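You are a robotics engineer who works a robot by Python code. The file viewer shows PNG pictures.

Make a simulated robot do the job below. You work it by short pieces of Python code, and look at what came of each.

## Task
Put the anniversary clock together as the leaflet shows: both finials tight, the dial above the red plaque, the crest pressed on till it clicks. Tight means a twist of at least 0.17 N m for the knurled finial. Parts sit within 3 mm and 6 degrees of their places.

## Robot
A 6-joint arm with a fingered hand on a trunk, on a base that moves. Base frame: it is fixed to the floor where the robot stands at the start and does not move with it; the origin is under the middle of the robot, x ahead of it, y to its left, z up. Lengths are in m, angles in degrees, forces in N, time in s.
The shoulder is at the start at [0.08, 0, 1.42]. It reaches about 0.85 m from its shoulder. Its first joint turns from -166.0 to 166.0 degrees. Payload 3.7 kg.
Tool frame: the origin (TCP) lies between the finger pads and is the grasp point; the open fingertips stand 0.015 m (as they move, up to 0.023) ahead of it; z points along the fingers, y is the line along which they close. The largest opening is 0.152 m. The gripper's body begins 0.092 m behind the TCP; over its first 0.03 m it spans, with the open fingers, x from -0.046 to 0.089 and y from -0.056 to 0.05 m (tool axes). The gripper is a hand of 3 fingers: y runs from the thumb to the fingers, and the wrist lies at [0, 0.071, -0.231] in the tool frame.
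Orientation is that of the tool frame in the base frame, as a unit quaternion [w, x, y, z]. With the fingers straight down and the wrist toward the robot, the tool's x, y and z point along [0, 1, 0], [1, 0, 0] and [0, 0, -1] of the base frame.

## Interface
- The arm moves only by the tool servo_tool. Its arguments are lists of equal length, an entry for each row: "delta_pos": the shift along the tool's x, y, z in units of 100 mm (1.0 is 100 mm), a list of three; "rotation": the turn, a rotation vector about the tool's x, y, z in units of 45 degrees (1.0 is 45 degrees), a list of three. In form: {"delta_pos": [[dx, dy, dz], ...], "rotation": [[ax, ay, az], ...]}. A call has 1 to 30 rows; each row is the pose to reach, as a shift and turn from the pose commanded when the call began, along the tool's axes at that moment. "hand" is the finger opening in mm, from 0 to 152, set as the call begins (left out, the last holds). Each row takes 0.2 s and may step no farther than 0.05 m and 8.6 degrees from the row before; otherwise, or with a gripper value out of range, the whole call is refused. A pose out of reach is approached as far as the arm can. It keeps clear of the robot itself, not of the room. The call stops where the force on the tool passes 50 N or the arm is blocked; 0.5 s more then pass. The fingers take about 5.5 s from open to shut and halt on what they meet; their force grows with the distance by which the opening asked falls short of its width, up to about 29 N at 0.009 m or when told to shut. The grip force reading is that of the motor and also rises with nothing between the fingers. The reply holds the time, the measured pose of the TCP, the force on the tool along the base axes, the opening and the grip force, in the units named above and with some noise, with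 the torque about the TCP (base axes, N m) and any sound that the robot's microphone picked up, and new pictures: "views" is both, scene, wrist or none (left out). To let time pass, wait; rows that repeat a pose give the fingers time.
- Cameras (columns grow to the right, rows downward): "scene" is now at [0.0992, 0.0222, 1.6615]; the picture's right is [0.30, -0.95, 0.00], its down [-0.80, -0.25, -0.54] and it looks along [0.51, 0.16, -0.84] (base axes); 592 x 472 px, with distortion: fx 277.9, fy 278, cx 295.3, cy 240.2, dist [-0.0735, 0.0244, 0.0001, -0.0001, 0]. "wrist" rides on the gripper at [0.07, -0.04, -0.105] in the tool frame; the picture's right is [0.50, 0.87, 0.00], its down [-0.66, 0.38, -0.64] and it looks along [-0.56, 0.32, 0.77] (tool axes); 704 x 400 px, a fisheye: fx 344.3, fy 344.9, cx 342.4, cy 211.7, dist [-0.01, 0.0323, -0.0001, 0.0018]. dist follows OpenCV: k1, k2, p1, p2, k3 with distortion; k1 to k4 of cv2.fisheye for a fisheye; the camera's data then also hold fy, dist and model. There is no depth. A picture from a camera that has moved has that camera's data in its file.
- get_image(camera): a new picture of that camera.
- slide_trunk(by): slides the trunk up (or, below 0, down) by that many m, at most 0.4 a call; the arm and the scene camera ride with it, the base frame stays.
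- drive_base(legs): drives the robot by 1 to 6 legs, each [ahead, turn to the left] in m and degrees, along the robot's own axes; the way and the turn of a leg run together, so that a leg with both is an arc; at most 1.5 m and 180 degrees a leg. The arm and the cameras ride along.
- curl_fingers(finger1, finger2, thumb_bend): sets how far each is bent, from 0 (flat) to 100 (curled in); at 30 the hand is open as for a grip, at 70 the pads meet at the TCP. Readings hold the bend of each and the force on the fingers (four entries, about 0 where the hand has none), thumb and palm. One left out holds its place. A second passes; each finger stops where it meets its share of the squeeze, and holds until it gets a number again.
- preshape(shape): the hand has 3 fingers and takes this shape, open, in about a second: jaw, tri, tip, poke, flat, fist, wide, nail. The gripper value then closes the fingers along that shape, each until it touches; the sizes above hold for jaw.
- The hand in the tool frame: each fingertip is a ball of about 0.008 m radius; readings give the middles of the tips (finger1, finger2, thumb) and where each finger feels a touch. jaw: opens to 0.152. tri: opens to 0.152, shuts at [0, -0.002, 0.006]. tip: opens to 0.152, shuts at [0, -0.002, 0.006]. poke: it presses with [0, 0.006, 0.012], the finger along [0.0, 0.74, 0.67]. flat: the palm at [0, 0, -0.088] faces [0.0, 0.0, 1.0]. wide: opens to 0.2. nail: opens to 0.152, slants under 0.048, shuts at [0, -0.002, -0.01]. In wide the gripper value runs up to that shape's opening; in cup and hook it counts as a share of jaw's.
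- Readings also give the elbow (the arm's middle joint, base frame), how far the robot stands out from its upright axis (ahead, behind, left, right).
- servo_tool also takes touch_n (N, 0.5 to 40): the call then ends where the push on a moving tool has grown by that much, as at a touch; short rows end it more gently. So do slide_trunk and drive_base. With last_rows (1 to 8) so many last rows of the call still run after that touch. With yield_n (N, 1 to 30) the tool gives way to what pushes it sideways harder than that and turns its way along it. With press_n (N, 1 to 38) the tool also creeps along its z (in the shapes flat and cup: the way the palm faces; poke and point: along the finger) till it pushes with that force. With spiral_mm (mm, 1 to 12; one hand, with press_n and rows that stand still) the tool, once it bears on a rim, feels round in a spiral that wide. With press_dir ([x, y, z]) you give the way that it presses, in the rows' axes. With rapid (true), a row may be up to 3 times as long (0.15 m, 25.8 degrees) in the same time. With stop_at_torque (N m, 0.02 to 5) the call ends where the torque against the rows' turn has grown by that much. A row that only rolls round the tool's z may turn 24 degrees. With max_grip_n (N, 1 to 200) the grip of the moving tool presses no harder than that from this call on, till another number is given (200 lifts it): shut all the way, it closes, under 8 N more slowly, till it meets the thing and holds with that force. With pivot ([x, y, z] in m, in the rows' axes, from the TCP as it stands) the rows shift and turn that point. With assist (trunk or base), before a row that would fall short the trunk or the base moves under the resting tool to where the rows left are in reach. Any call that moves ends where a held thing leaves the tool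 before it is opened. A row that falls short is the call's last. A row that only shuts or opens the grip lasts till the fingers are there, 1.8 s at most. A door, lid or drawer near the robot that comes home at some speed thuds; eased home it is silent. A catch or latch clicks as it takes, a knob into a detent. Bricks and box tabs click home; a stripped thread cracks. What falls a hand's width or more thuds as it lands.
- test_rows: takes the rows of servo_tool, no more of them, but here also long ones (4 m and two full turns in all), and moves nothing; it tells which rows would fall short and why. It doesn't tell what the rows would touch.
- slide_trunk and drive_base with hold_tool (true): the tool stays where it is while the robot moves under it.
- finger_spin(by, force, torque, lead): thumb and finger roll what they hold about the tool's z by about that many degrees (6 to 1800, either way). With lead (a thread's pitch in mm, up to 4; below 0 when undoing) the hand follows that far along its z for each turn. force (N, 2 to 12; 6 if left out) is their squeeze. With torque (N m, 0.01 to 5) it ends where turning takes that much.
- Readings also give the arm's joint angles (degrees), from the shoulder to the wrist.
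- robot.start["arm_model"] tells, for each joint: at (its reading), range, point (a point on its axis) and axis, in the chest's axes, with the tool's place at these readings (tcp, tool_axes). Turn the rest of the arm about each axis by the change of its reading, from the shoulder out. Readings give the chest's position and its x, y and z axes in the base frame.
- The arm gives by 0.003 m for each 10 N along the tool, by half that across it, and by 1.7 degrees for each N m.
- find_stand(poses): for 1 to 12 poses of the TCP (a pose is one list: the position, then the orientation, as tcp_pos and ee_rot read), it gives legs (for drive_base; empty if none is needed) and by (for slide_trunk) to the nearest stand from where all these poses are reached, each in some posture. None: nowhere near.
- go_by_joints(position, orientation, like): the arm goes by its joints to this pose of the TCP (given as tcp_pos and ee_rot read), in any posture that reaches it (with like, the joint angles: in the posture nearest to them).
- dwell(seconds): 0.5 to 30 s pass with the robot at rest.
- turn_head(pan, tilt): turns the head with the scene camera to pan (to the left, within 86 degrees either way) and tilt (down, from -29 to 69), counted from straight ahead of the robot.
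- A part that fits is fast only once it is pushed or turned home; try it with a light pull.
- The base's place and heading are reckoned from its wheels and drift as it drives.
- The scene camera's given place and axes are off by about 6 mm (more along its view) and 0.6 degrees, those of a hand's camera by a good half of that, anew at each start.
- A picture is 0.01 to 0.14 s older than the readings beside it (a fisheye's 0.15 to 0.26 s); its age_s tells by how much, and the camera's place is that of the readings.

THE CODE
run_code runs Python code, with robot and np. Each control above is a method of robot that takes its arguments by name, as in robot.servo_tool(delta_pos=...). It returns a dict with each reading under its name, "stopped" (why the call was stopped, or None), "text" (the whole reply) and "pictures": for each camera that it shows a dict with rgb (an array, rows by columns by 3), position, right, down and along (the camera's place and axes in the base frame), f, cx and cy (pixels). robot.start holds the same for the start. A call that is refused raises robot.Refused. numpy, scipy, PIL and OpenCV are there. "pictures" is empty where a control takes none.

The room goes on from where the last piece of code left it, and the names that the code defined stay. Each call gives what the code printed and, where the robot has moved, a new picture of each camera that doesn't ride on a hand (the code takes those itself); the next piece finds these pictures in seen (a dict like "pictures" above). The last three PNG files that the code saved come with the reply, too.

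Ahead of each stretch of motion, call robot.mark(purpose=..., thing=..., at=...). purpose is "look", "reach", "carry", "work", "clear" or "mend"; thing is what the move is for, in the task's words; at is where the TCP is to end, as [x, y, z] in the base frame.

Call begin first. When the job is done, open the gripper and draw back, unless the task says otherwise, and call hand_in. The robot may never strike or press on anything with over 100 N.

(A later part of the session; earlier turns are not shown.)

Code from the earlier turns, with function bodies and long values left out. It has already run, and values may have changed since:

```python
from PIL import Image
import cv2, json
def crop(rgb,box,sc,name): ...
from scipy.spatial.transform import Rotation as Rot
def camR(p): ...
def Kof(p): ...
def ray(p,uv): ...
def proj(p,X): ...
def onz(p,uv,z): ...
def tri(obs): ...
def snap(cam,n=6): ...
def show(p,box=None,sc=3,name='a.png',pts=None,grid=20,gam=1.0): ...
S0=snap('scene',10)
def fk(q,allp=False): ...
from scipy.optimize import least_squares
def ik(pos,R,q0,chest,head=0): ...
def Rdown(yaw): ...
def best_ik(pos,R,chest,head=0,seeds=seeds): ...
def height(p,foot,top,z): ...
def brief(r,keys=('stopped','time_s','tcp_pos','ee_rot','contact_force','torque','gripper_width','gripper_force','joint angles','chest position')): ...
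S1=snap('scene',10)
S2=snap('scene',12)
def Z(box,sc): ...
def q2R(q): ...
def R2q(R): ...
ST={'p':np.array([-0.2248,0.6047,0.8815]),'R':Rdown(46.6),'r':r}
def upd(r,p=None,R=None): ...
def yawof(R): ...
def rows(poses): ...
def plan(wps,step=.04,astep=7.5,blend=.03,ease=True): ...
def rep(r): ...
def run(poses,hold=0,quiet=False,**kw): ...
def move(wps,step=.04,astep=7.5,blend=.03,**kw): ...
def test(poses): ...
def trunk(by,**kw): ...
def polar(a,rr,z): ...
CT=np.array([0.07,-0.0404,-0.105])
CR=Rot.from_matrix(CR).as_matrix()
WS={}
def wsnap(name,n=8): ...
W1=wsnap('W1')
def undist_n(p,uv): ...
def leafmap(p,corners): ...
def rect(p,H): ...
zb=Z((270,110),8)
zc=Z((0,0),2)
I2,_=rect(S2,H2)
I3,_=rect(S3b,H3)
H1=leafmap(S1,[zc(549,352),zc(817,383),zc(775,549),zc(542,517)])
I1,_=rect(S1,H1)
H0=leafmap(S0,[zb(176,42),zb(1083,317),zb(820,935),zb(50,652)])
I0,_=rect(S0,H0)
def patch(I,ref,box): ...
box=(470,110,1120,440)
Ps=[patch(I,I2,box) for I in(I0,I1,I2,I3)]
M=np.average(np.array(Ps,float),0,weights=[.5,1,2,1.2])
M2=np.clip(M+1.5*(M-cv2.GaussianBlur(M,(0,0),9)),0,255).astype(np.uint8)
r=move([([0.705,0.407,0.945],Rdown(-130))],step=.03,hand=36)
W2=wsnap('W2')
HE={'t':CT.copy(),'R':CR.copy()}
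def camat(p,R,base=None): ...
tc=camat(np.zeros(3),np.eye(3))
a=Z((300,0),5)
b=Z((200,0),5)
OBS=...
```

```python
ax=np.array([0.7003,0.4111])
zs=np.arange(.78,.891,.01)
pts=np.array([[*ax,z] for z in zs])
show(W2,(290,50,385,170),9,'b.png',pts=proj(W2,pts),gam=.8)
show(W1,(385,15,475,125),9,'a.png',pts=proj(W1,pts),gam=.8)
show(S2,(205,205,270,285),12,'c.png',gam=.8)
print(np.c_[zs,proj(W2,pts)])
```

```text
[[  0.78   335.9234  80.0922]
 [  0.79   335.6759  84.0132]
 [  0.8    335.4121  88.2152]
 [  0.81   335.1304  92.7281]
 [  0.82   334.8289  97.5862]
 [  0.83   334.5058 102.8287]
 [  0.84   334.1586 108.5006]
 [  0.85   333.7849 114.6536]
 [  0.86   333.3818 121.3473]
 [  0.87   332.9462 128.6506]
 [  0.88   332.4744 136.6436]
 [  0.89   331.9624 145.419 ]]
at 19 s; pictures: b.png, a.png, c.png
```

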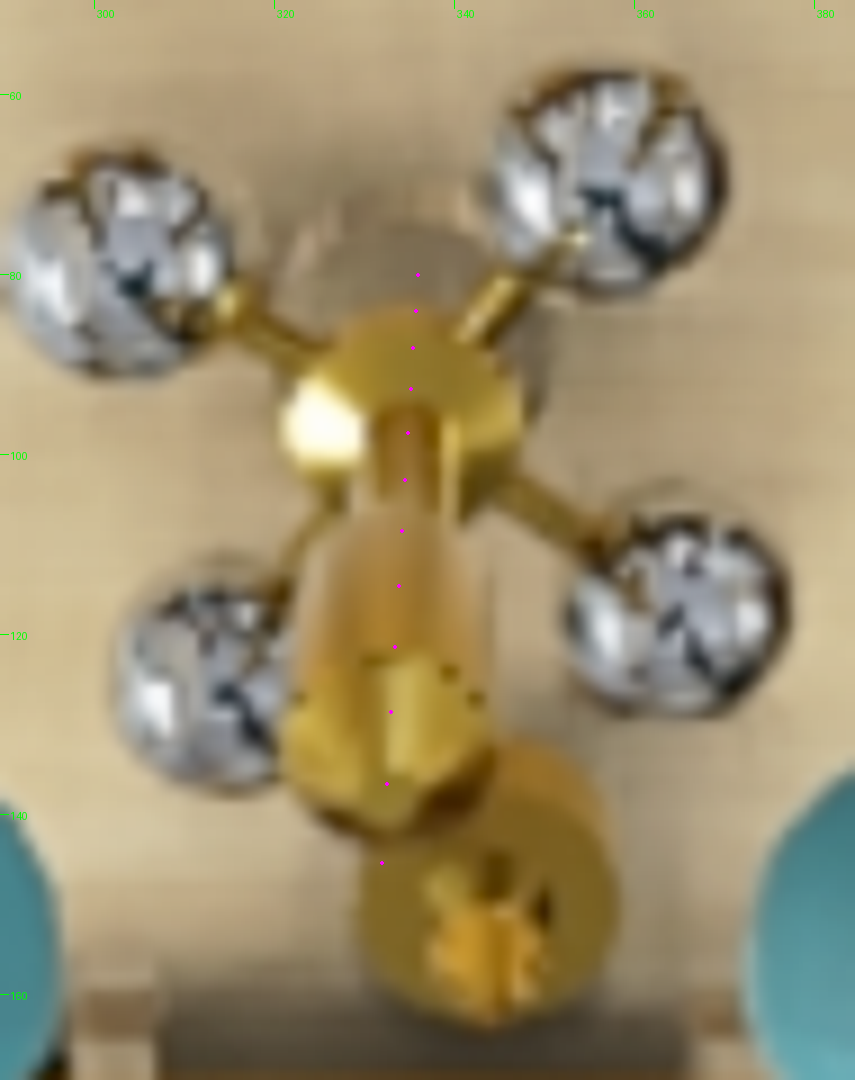

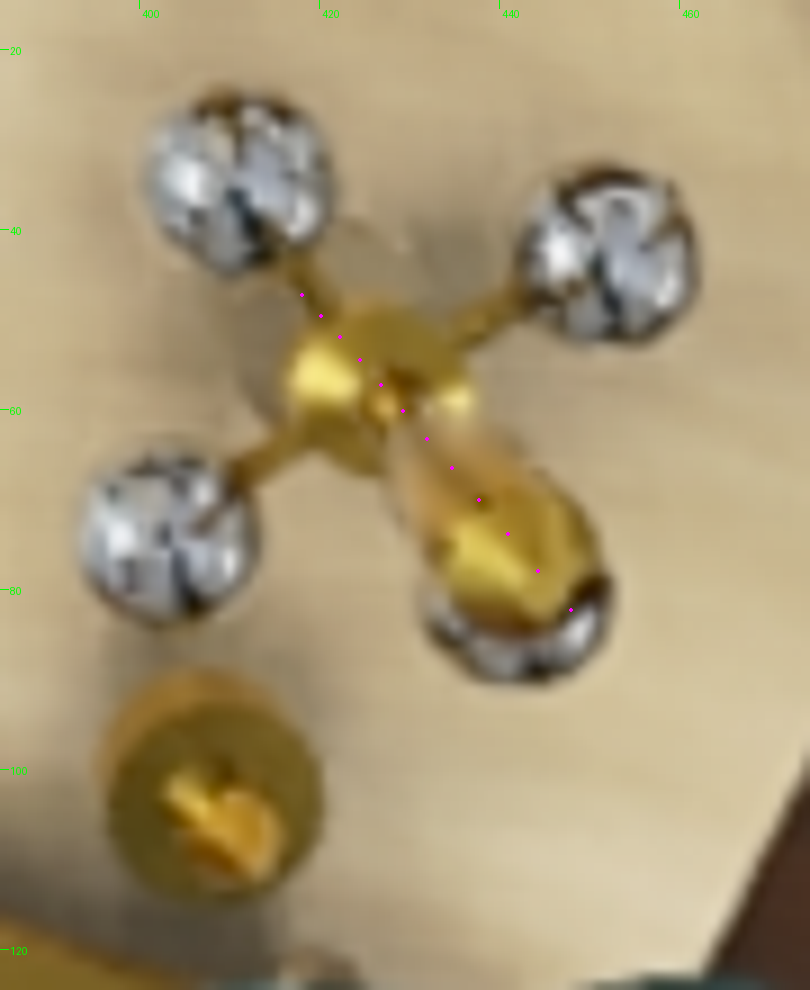

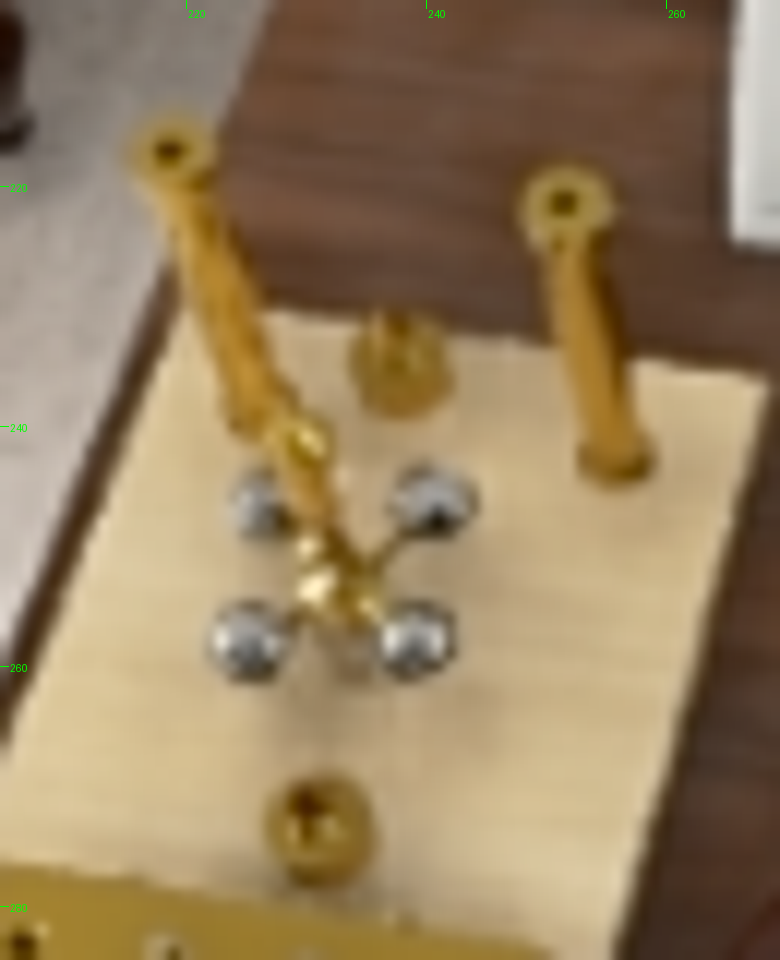

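```python
HE['t']=CT+0.0028*CR[:,0]
robot.mark(purpose='reach',thing='pendulum',at=[0.6995,0.4107,0.868])
r=move([([0.6995,0.4107,0.915],Rdown(-130)),([0.6995,0.4107,0.868],Rdown(-130))],step=.015,blend=.01,hand=28)
W3=wsnap('W3')
show(W3,None,2,'w.png',grid=50)
```

```text
t=20.9 stop=None p=[0.7007, 0.4081, 0.868] cmd=[0.6995 0.4107 0.868 ] yaw=-130.0 z=[ 0.0014  0.0038 -1.    ] F=[-0.4, 0.2, 0.1] T=[-0.01, 0.0, 0.03] w=0.0283 g=0.1 ff=[0.0, 0.0, 0.0, 0.0, 0.0, 0.0] q=[35.5, 18.3, 0.0, 84.0, 25.4, -70.8, 139.5] chest=1.3899
   > joints allow a turn about the tool's z of: [20.0, -320.0]
W3 tcp by cam [0.6997 0.4079 0.8682] yaw -130.02 [ 0.0037  0.0021 -1.    ]
at 21 s; pictures: scene, w.png
```

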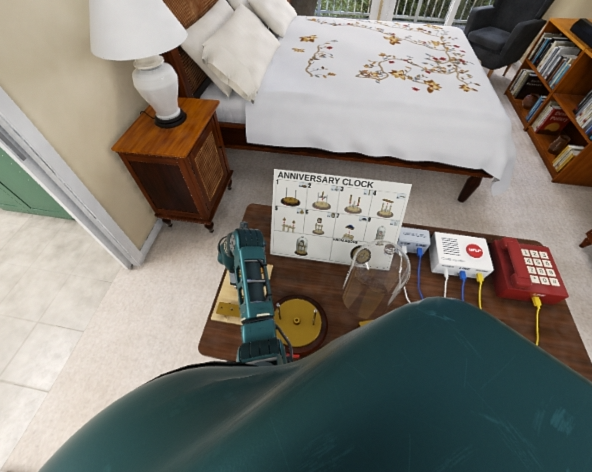

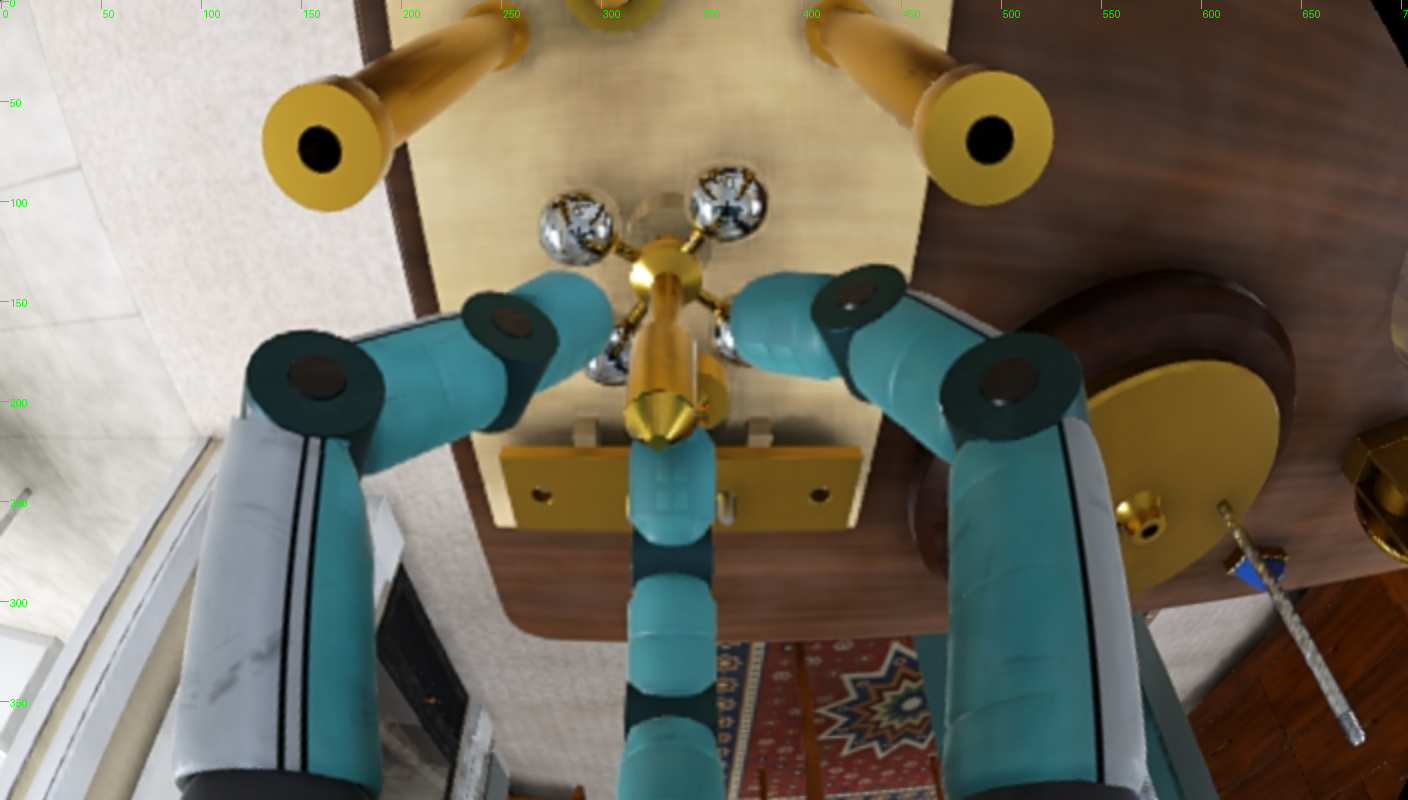

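```python
off=np.array([0.0005,-0.0027,-0.0003])
ST['p']=ST['p']+off
for q in WS.values(): q['cmd_p']=q['cmd_p']+off
def darkc(p,uv,rad=8,frac=.5):
    g=p['rgb'].astype(float).mean(2);u,v=int(round(uv[0])),int(round(uv[1]))
    x0,y0=max(u-rad,0),max(v-rad,0);sub=g[y0:v+rad+1,x0:u+rad+1]
    up=cv2.resize(sub,None,fx=8,fy=8,interpolation=cv2.INTER_CUBIC)
    bg=np.median(np.r_[sub[0],sub[-1],sub[:,0],sub[:,-1]]);th=np.percentile(up,2)*(1-frac)+bg*frac
    n,lab,st,ce=cv2.connectedComponentsWithStats((up<th).astype(np.uint8))
    c0=(np.array([u-x0,v-y0])+.5)*8
    i=1+np.argmin([np.linalg.norm(ce[j]-c0)+(1e3 if st[j,4]<60 else 0) for j in range(1,n)])
    return tuple((ce[i]+.5)/8-.5+[x0,y0])
show(W3,(240,60,440,280),6,'a.png')
show(W3,(540,170,704,400),5,'b.png',gam=.8)
show(W2,(540,150,704,320),6,'c.png',gam=.8)
print(darkc(W3,zc(320,149),18),darkc(W3,zc(990,139),18),darkc(W2,b(175,194),11),darkc(W2,b(1141,184),11),darkc(W1,a(1178,177),8))
```

```text
(np.float64(159.466619430011), np.float64(74.33669894504803)) (np.float64(494.46190723433716), np.float64(69.72973779854621)) (np.float64(234.37112606080137), np.float64(38.55280508110431)) (np.float64(427.7935566877004), np.float64(36.4408490224475)) (np.float64(535.2092854101618), np.float64(35.01137170025547))
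at 21 s; pictures: a.png, b.png, c.png
```

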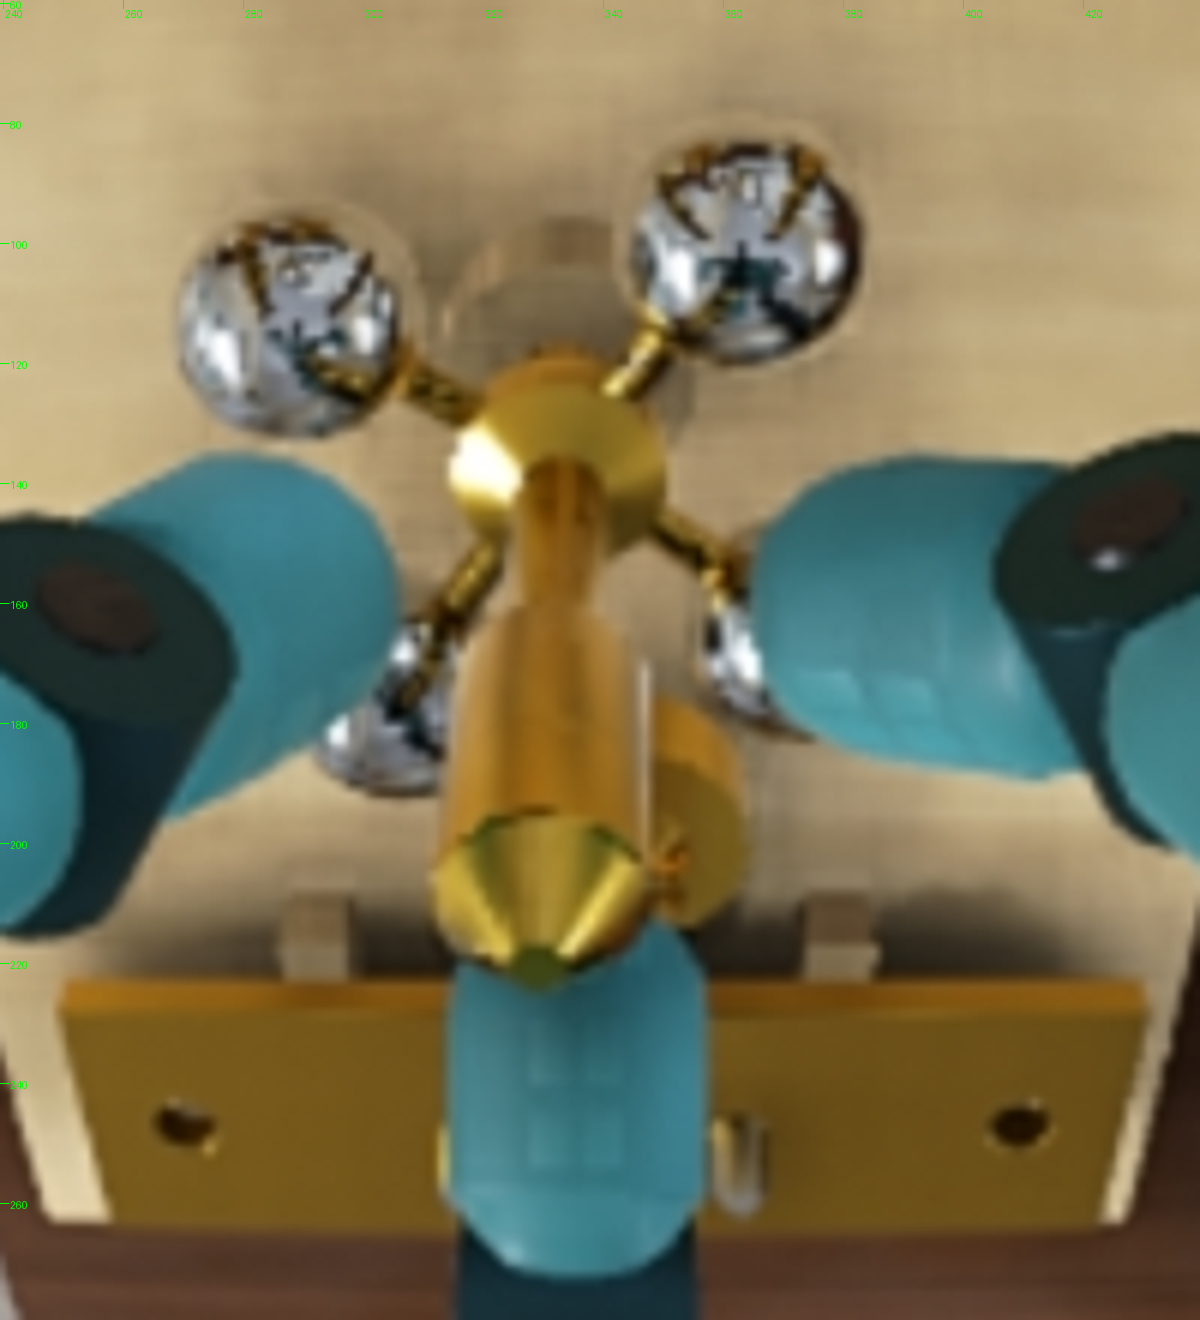

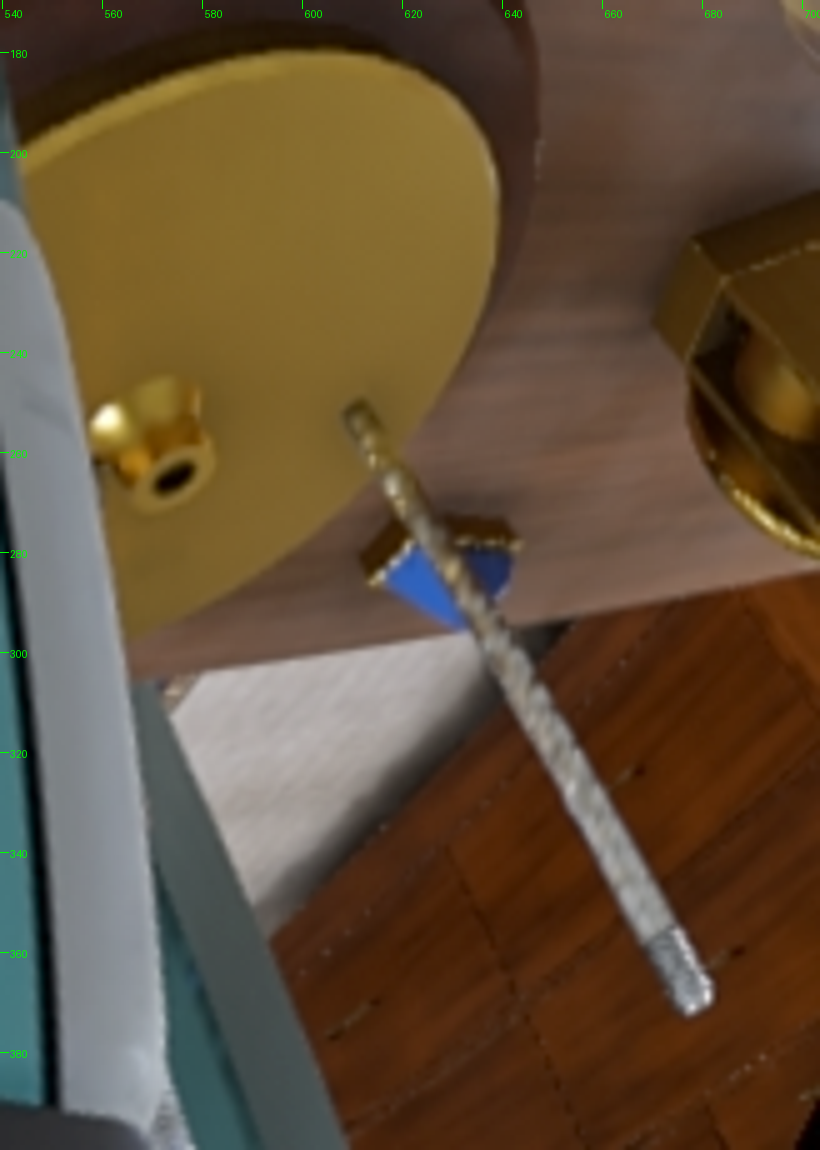

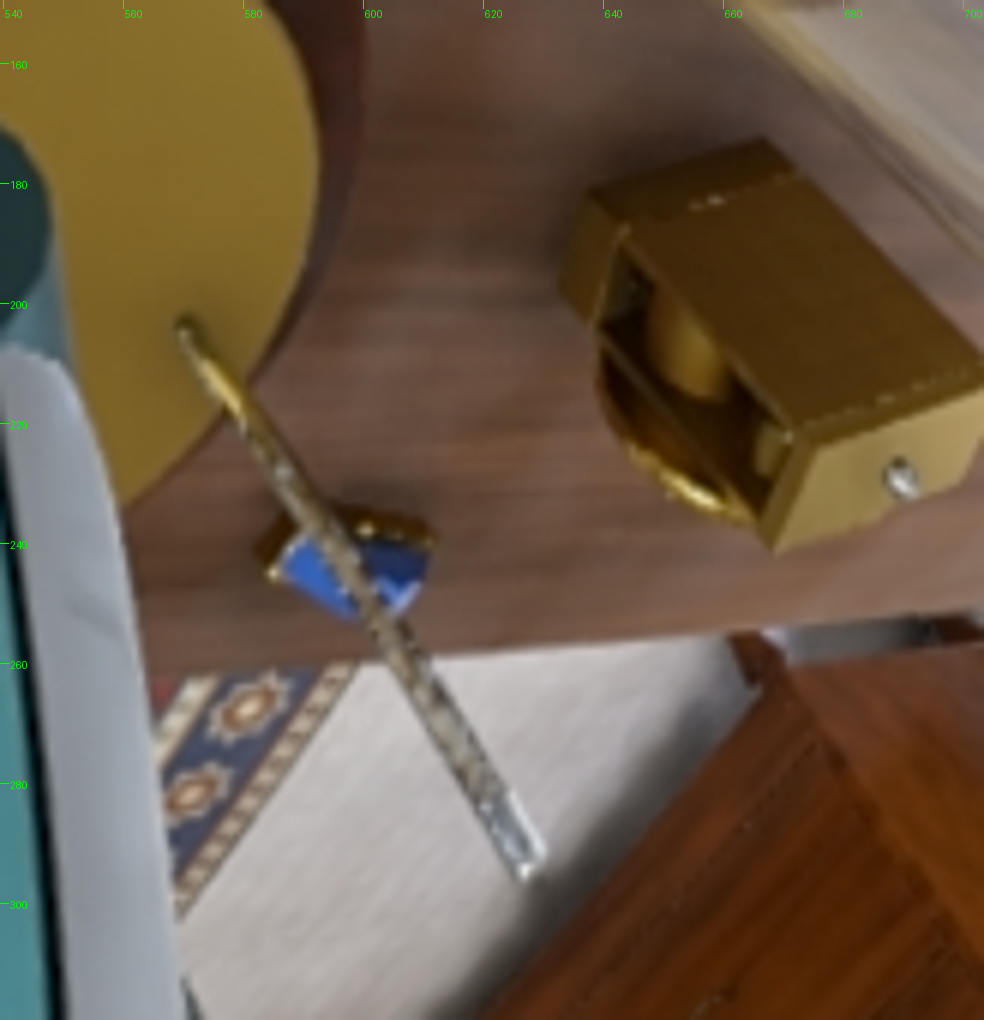

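```python
c=Z((240,60),6);d=Z((540,170),5);e=Z((540,150),6);f_=Z((200,110),5)
def ob(k,**kw): OBS.setdefault(k,{}).update(kw)
ob('ballA',W3=c(298,318));ob('ballB',W3=c(742,242));ob('hub',W3=c(558,470));ob('pendtop',W3=c(540,890))
ob('pilL',W2=(234.37,38.55),W3=(159.47,74.34));ob('pilR',W1=(535.21,35.01),W2=(427.79,36.44),W3=(494.46,69.73))
ob('holeL',W2=f_(425,412),W3=c(187,1129));ob('holeR',W2=f_(978,409),W3=c(1019,1128))
ob('rodR',W2=e(528,866),W3=d(694,999));ob('rodRf',W2=e(184,328),W3=d(357,414));ob('sock',W3=d(174,478))
ob('tray1',W2=f_(318,504),W3=c(48,1221));ob('tray2',W2=f_(1063,506),W3=c(1124,1223))
ob('plBL',W1=a(188,529),W3=c(60,1008));ob('plFL',W1=a(140,688),W2=f_(367,487))
ob('pendtip',W2=b(664,692),W3=c(538,967))
VERT=[('rodR','rodRf'),('pilR','pilRfoot'),('hub','pendtip'),('hub','pendtop')]
LEVEL=[('pilL','pilR'),('holeL','holeR'),('tray1','tray2'),('plBL','plFL'),('plBL','holeL'),('ballA','ballB'),('ballA','ballC'),('ballA','ballD')]
TOOLOBS=[([-0.0225,0.013,0.006],(335.7,236),(.5,2.5)),([0.0225,0.013,0.006],(397,154.5),(2.5,2.5)),([0,-0.026,0.006],(273,155.5),(2.5,2.5))]
KW=Kof(W2);DW=np.array(W2['dist'])
def fproj(c):
    rr=np.hypot(c[...,0],c[...,1]);th=np.arctan2(rr,c[...,2]);t2=th*th
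    td=th*(1+t2*(DW[0]+t2*(DW[1]+t2*(DW[2]+t2*DW[3]))));k=td/np.maximum(rr,1e-12)
    return np.stack([KW[0,0]*c[...,0]*k+KW[0,2],KW[1,1]*c[...,1]*k+KW[1,2]],-1)
PT={};VP={};HELD={}
def prior(n):
    q=WS[n]
    if q.get('loaded'): return q['tp'],q['tR']
    return (q['tp']+q['cmd_p'])/2,Rot.from_matrix([q['tR'],q2R(q['rd']['ee_rot'])]).mean().as_matrix()
def cam(n): return camat(*(VP[n] if n in VP else prior(n)),base=WS[n])
def BA(verbose=True,only=None):
    ks=[k for k in OBS if len(OBS[k])>=2];vs=sorted({n for k in ks for n in OBS[k]})
    pr=[prior(n) for n in vs];pp=np.array([x[0] for x in pr]);pR=np.array([x[1] for x in pr])
    X0=np.array([tri([(cam(n),uv) for n,uv in OBS[k].items()])[0] for k in ks])
    ii=np.array([(i,vs.index(n)) for i,k in enumerate(ks) for n in OBS[k]]);UV=np.array([uv for k in ks for uv in OBS[k].values()])
    nv=len(vs)
    def un(x):
        t=CT+x[:3]*1e-3;R=CR@Rot.from_rotvec(x[3:6],degrees=True).as_matrix();V=x[6:6+6*nv].reshape(-1,6)
        return t,R,V,pp+V[:,:3]*1e-3,Rot.from_rotvec(V[:,3:],degrees=True).as_matrix()@pR,X0+x[6+6*nv:].reshape(-1,3)*1e-3
    def fun(x):
        t,R,V,P,Rs,X=un(x)
        c=(np.einsum('nji,nj->ni',Rs[ii[:,1]],X[ii[:,0]]-P[ii[:,1]])-t)@R
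        res=[((fproj(c)-UV)/.5).ravel(),x[:3]/2.5,x[3:6]/.3,(V[:,:3]/.6).ravel(),(V[:,3:]/.12).ravel()]
        for p_,uv,sg in TOOLOBS: res.append((fproj((np.array(p_)-t)@R)-uv)/np.array(sg))
        for k1,k2 in VERT:
            if k1 in ks and k2 in ks: res.append((X[ks.index(k1)]-X[ks.index(k2)])[:2]/3e-4)
        for k1,k2 in LEVEL:
            if k1 in ks and k2 in ks: res.append((X[ks.index(k1)]-X[ks.index(k2)])[2:]/2e-4)
        return np.concatenate(res)
    sol=least_squares(fun,np.zeros(6+6*nv+3*len(ks)),loss='soft_l1',f_scale=2)
    t,R,V,P,Rs,X=un(sol.x);HE['t']=t;HE['R']=R
    sd=np.sqrt(np.diag(np.linalg.inv(sol.jac.T@sol.jac)))
    for j,n in enumerate(vs): VP[n]=(P[j],Rs[j])
    e=fun(sol.x)[:2*len(ii)].reshape(-1,2)*.5
    print('HE',sol.x[:6].round(2),'sd',sd[:6].round(2),'rms',np.sqrt((e**2).mean()).round(2))
    for j,n in enumerate(vs):
        if only is None or n in only: print(n,P[j],'-cmd(mm)',((P[j]-WS[n]['cmd_p'])*1e3).round(1),V[j,3:].round(2))
    for i,k in enumerate(ks):
        PT[k]=X[i]
        if verbose and (only is None or k in only): print(k,X[i],'maxres %.1f'%np.abs(e[ii[:,0]==i]).max())
BA()
```

```text
HE [ 0.03  3.56  1.2  -0.17 -0.08 -0.1 ] sd [1.16 0.87 1.77 0.18 0.22 0.23] rms 0.34
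W1 [0.6843 0.4832 1.012 ] -cmd(mm) [-0.4  0.7 -0.2] [0.06 0.14 0.42]
W2 [0.7063 0.4045 0.9436] -cmd(mm) [ 0.8  0.2 -1.1] [-0.01 -0.01 -0.05]
W3 [0.6997 0.407  0.8687] -cmd(mm) [-0.3 -1.   1. ] [-0.05 -0.07 -0.22]
ballA [0.7162 0.4274 0.8209] maxres 0.8
ballB [0.7161 0.3909 0.8209] maxres 1.1
ballC [0.6796 0.4275 0.8209] maxres 0.2
ballD [0.6791 0.3911 0.8209] maxres 0.1
hub [0.6982 0.4094 0.8195] maxres 0.6
pilR [0.7479 0.3551 0.8893] maxres 0.9
pilRfoot [0.748  0.3551 0.7904] maxres 0.3
pendtop [0.6981 0.4092 0.8744] maxres 1.1
finN [0.6445 0.4125 0.8027] maxres 0.6
holeL [0.6135 0.4716 0.8046] maxres 0.6
rodR [0.5577 0.1916 0.9276] maxres 0.3
movpin [0.5324 0.0299 0.8584] maxres 0.3
tray1 [0.5826 0.506  0.7878] maxres 0.3
pilL [0.7633 0.4423 0.8892] maxres 0.2
holeR [0.5968 0.3745 0.8046] maxres 0.1
rodRf [0.5577 0.1917 0.812 ] maxres 0.5
tray2 [0.5568 0.3589 0.7878] maxres 0.2
plBL [0.6345 0.4809 0.8046] maxres 0.6
plFL [0.5983 0.4873 0.8046] maxres 0.0
pendtip [0.6981 0.4091 0.8817] maxres 0.2
at 21 s; pictures: none, as the robot has not moved
```

```python
def rel(d,R=None): return (ST['p']+np.array(d,float),ST['R'] if R is None else R)
tg=rel([-0.0015,0.0021,0])
r=run([tg],hold=3,hand=0,max_grip_n=12)
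print(r['fingertips'])
W4=wsnap('W4')
show(W4,(200,60,480,280),5,'a.png')
```

```text
t=22.2 stop=None p=[0.6979, 0.4111, 0.8673] cmd=[0.6985 0.4101 0.8677] yaw=-130.1 z=[ 0.0014  0.0038 -1.    ] F=[0.0, -0.1, 0.1] T=[0.0, -0.02, -0.01] w=0.0096 g=8.5 ff=[3.7, 4.3, 0.0, 0.0, 4.5, 0.0] q=[35.2, 18.2, 0.0, 84.2, 25.2, -70.7, 139.9] chest=1.3899
   > mean force: [0.17, -0.21, 0.17]
   > touch: [[0.0056, 0.0037, 0.0057], [-0.0075, 0.0037, 0.0062], [-0.0008, -0.0057, 0.0053]]
   > joints allow a turn about the tool's z of: [20.0, -320.0]
[[0.012, 0.0072, 0.0057], [-0.0124, 0.0065, 0.0049], [-0.0002, -0.0123, 0.0057]]
W4 tcp by cam [0.6975 0.4083 0.8674] yaw -130.11 [ 0.0014  0.0011 -1.    ]
at 22 s; pictures: scene, a.png
```

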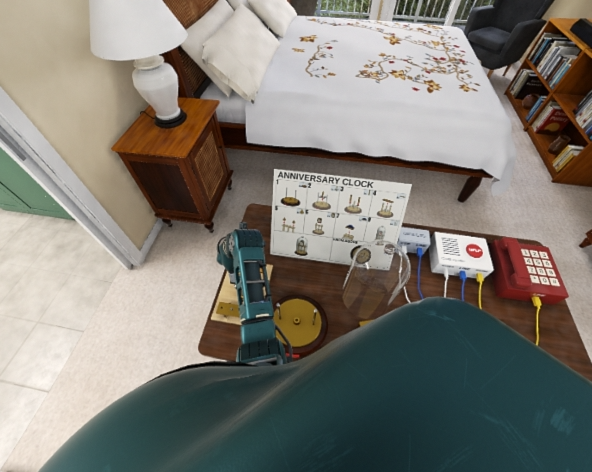

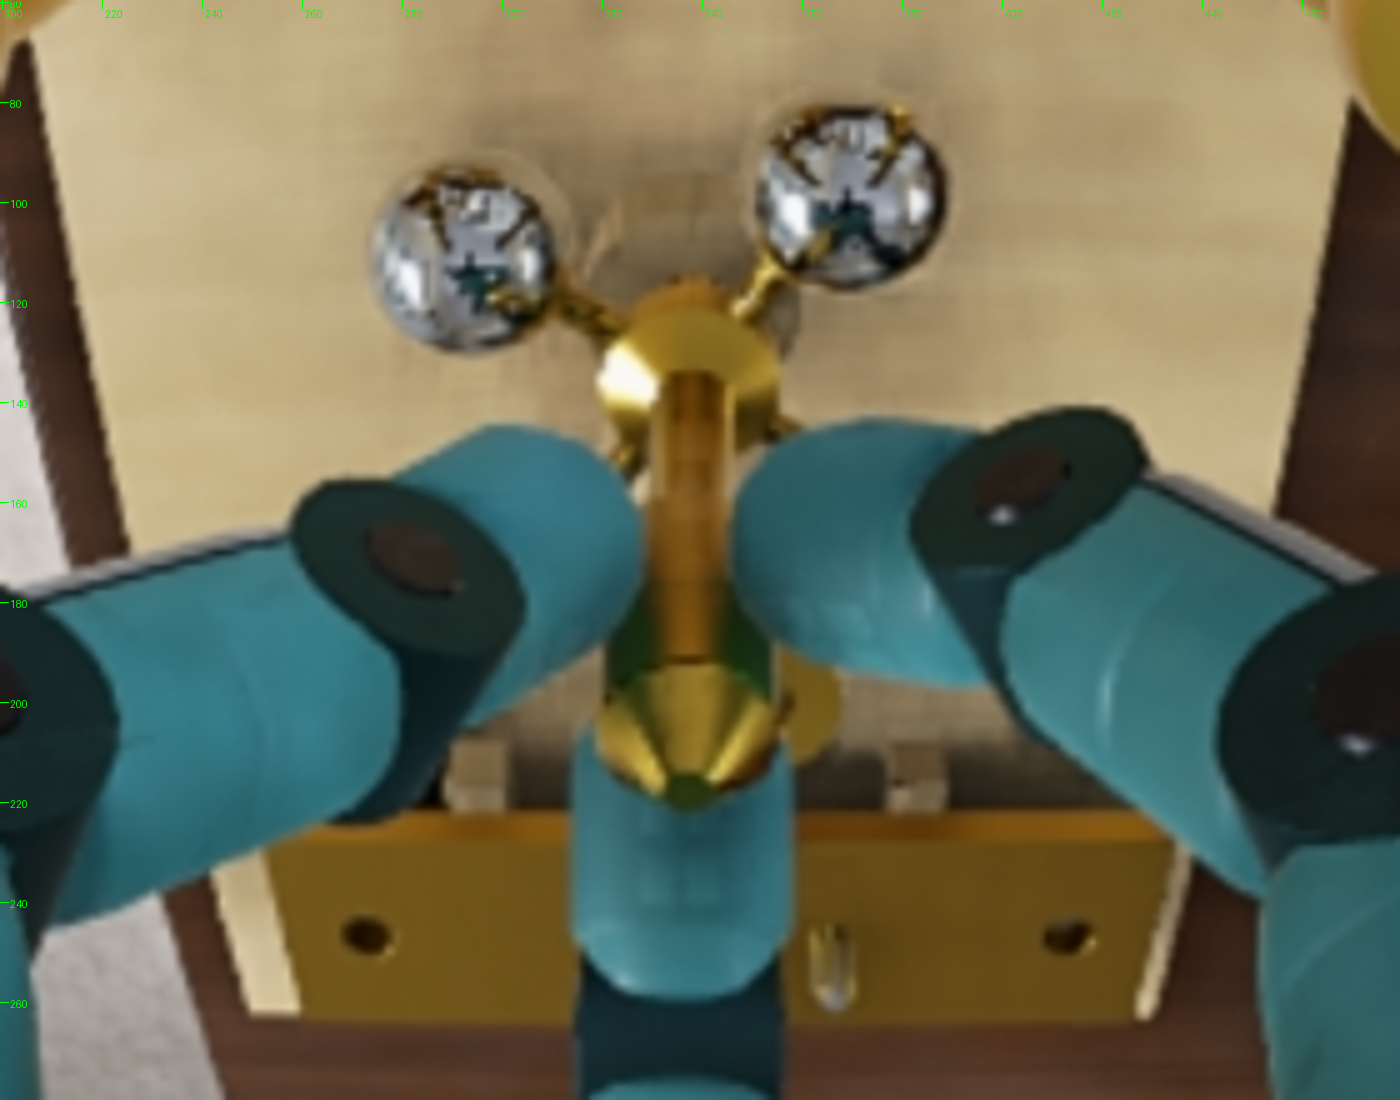

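```python
robot.mark(purpose='carry',thing='pendulum to the base socket',at=[0.566,0.241,0.893])
p0=ST['p'].copy()
pl=[(p0+[0,0,z],ST['R']) for z in (.003,.009,.018,.03)]
sv=ST['p'].copy();ST['p']=pl[-1][0]
pl+=plan([(p0+[-.003,0,.075],Rdown(-130)),([0.665,0.30,0.965],Rdown(-135)),([0.615,0.233,0.96],Rdown(-138))],step=.03,blend=.03)
ST['p']=sv
test(pl)
r=run(pl)
W5=wsnap('W5')
show(W5,None,2,'w.png',grid=50)
```

```text
every row is in reach
fingertips at the last pose, as now bent (base frame): [[0.617, 0.221, 0.955], [0.6, 0.24, 0.955], [0.623, 0.243, 0.955]]
t=25.5 stop=None p=[0.6135, 0.236, 0.9619] cmd=[0.615 0.233 0.96 ] yaw=-137.8 z=[ 0.0006  0.0063 -1.    ] F=[0.1, -0.6, -1.5] T=[0.01, 0.0, 0.0] w=0.0096 g=11.9 ff=[10.2, 10.9, 0.0, 0.1, 10.6, 0.0] q=[63.1, 9.3, 0.0, 118.6, 34.4, -101.9, 136.6] chest=1.3895
   > touch: [[0.0059, 0.0036, 0.0049], [-0.0073, 0.0043, 0.0058], [-0.0006, -0.0048, 0.006]]
   > joints allow a turn about the tool's z of: [40.0, -20.0]
W5 tcp by cam [0.612  0.2338 0.9599] yaw -137.72 [-0.0003  0.0043 -1.    ]
at 25 s; pictures: scene, w.png
```

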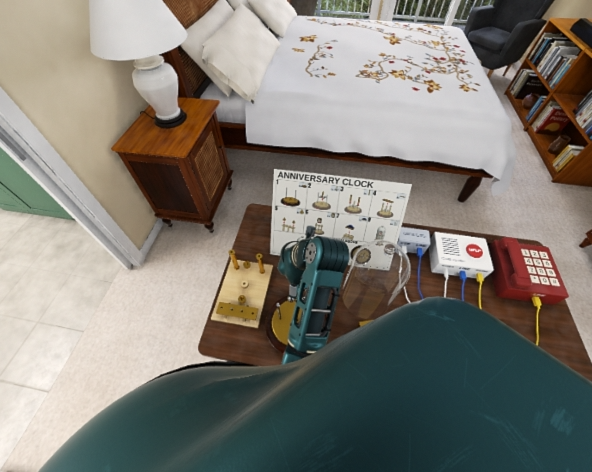

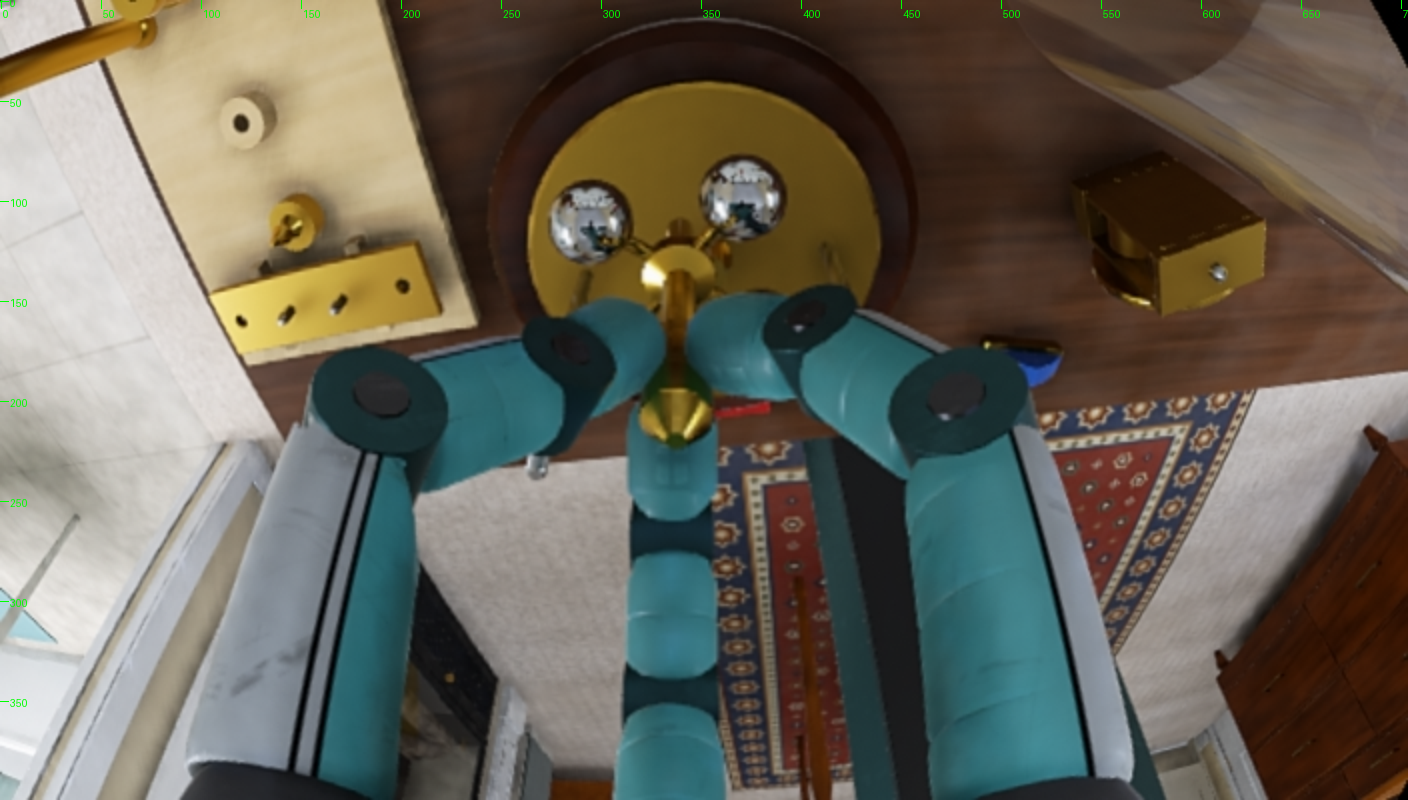

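```python
show(W5,(235,20,465,250),5,'a.png',gam=.8)
show(W5,(80,30,250,195),7,'b.png')
show(W5,(470,60,650,205),7,'c.png',gam=.7)
```

```text
at 25 s; pictures: a.png, b.png, c.png
```

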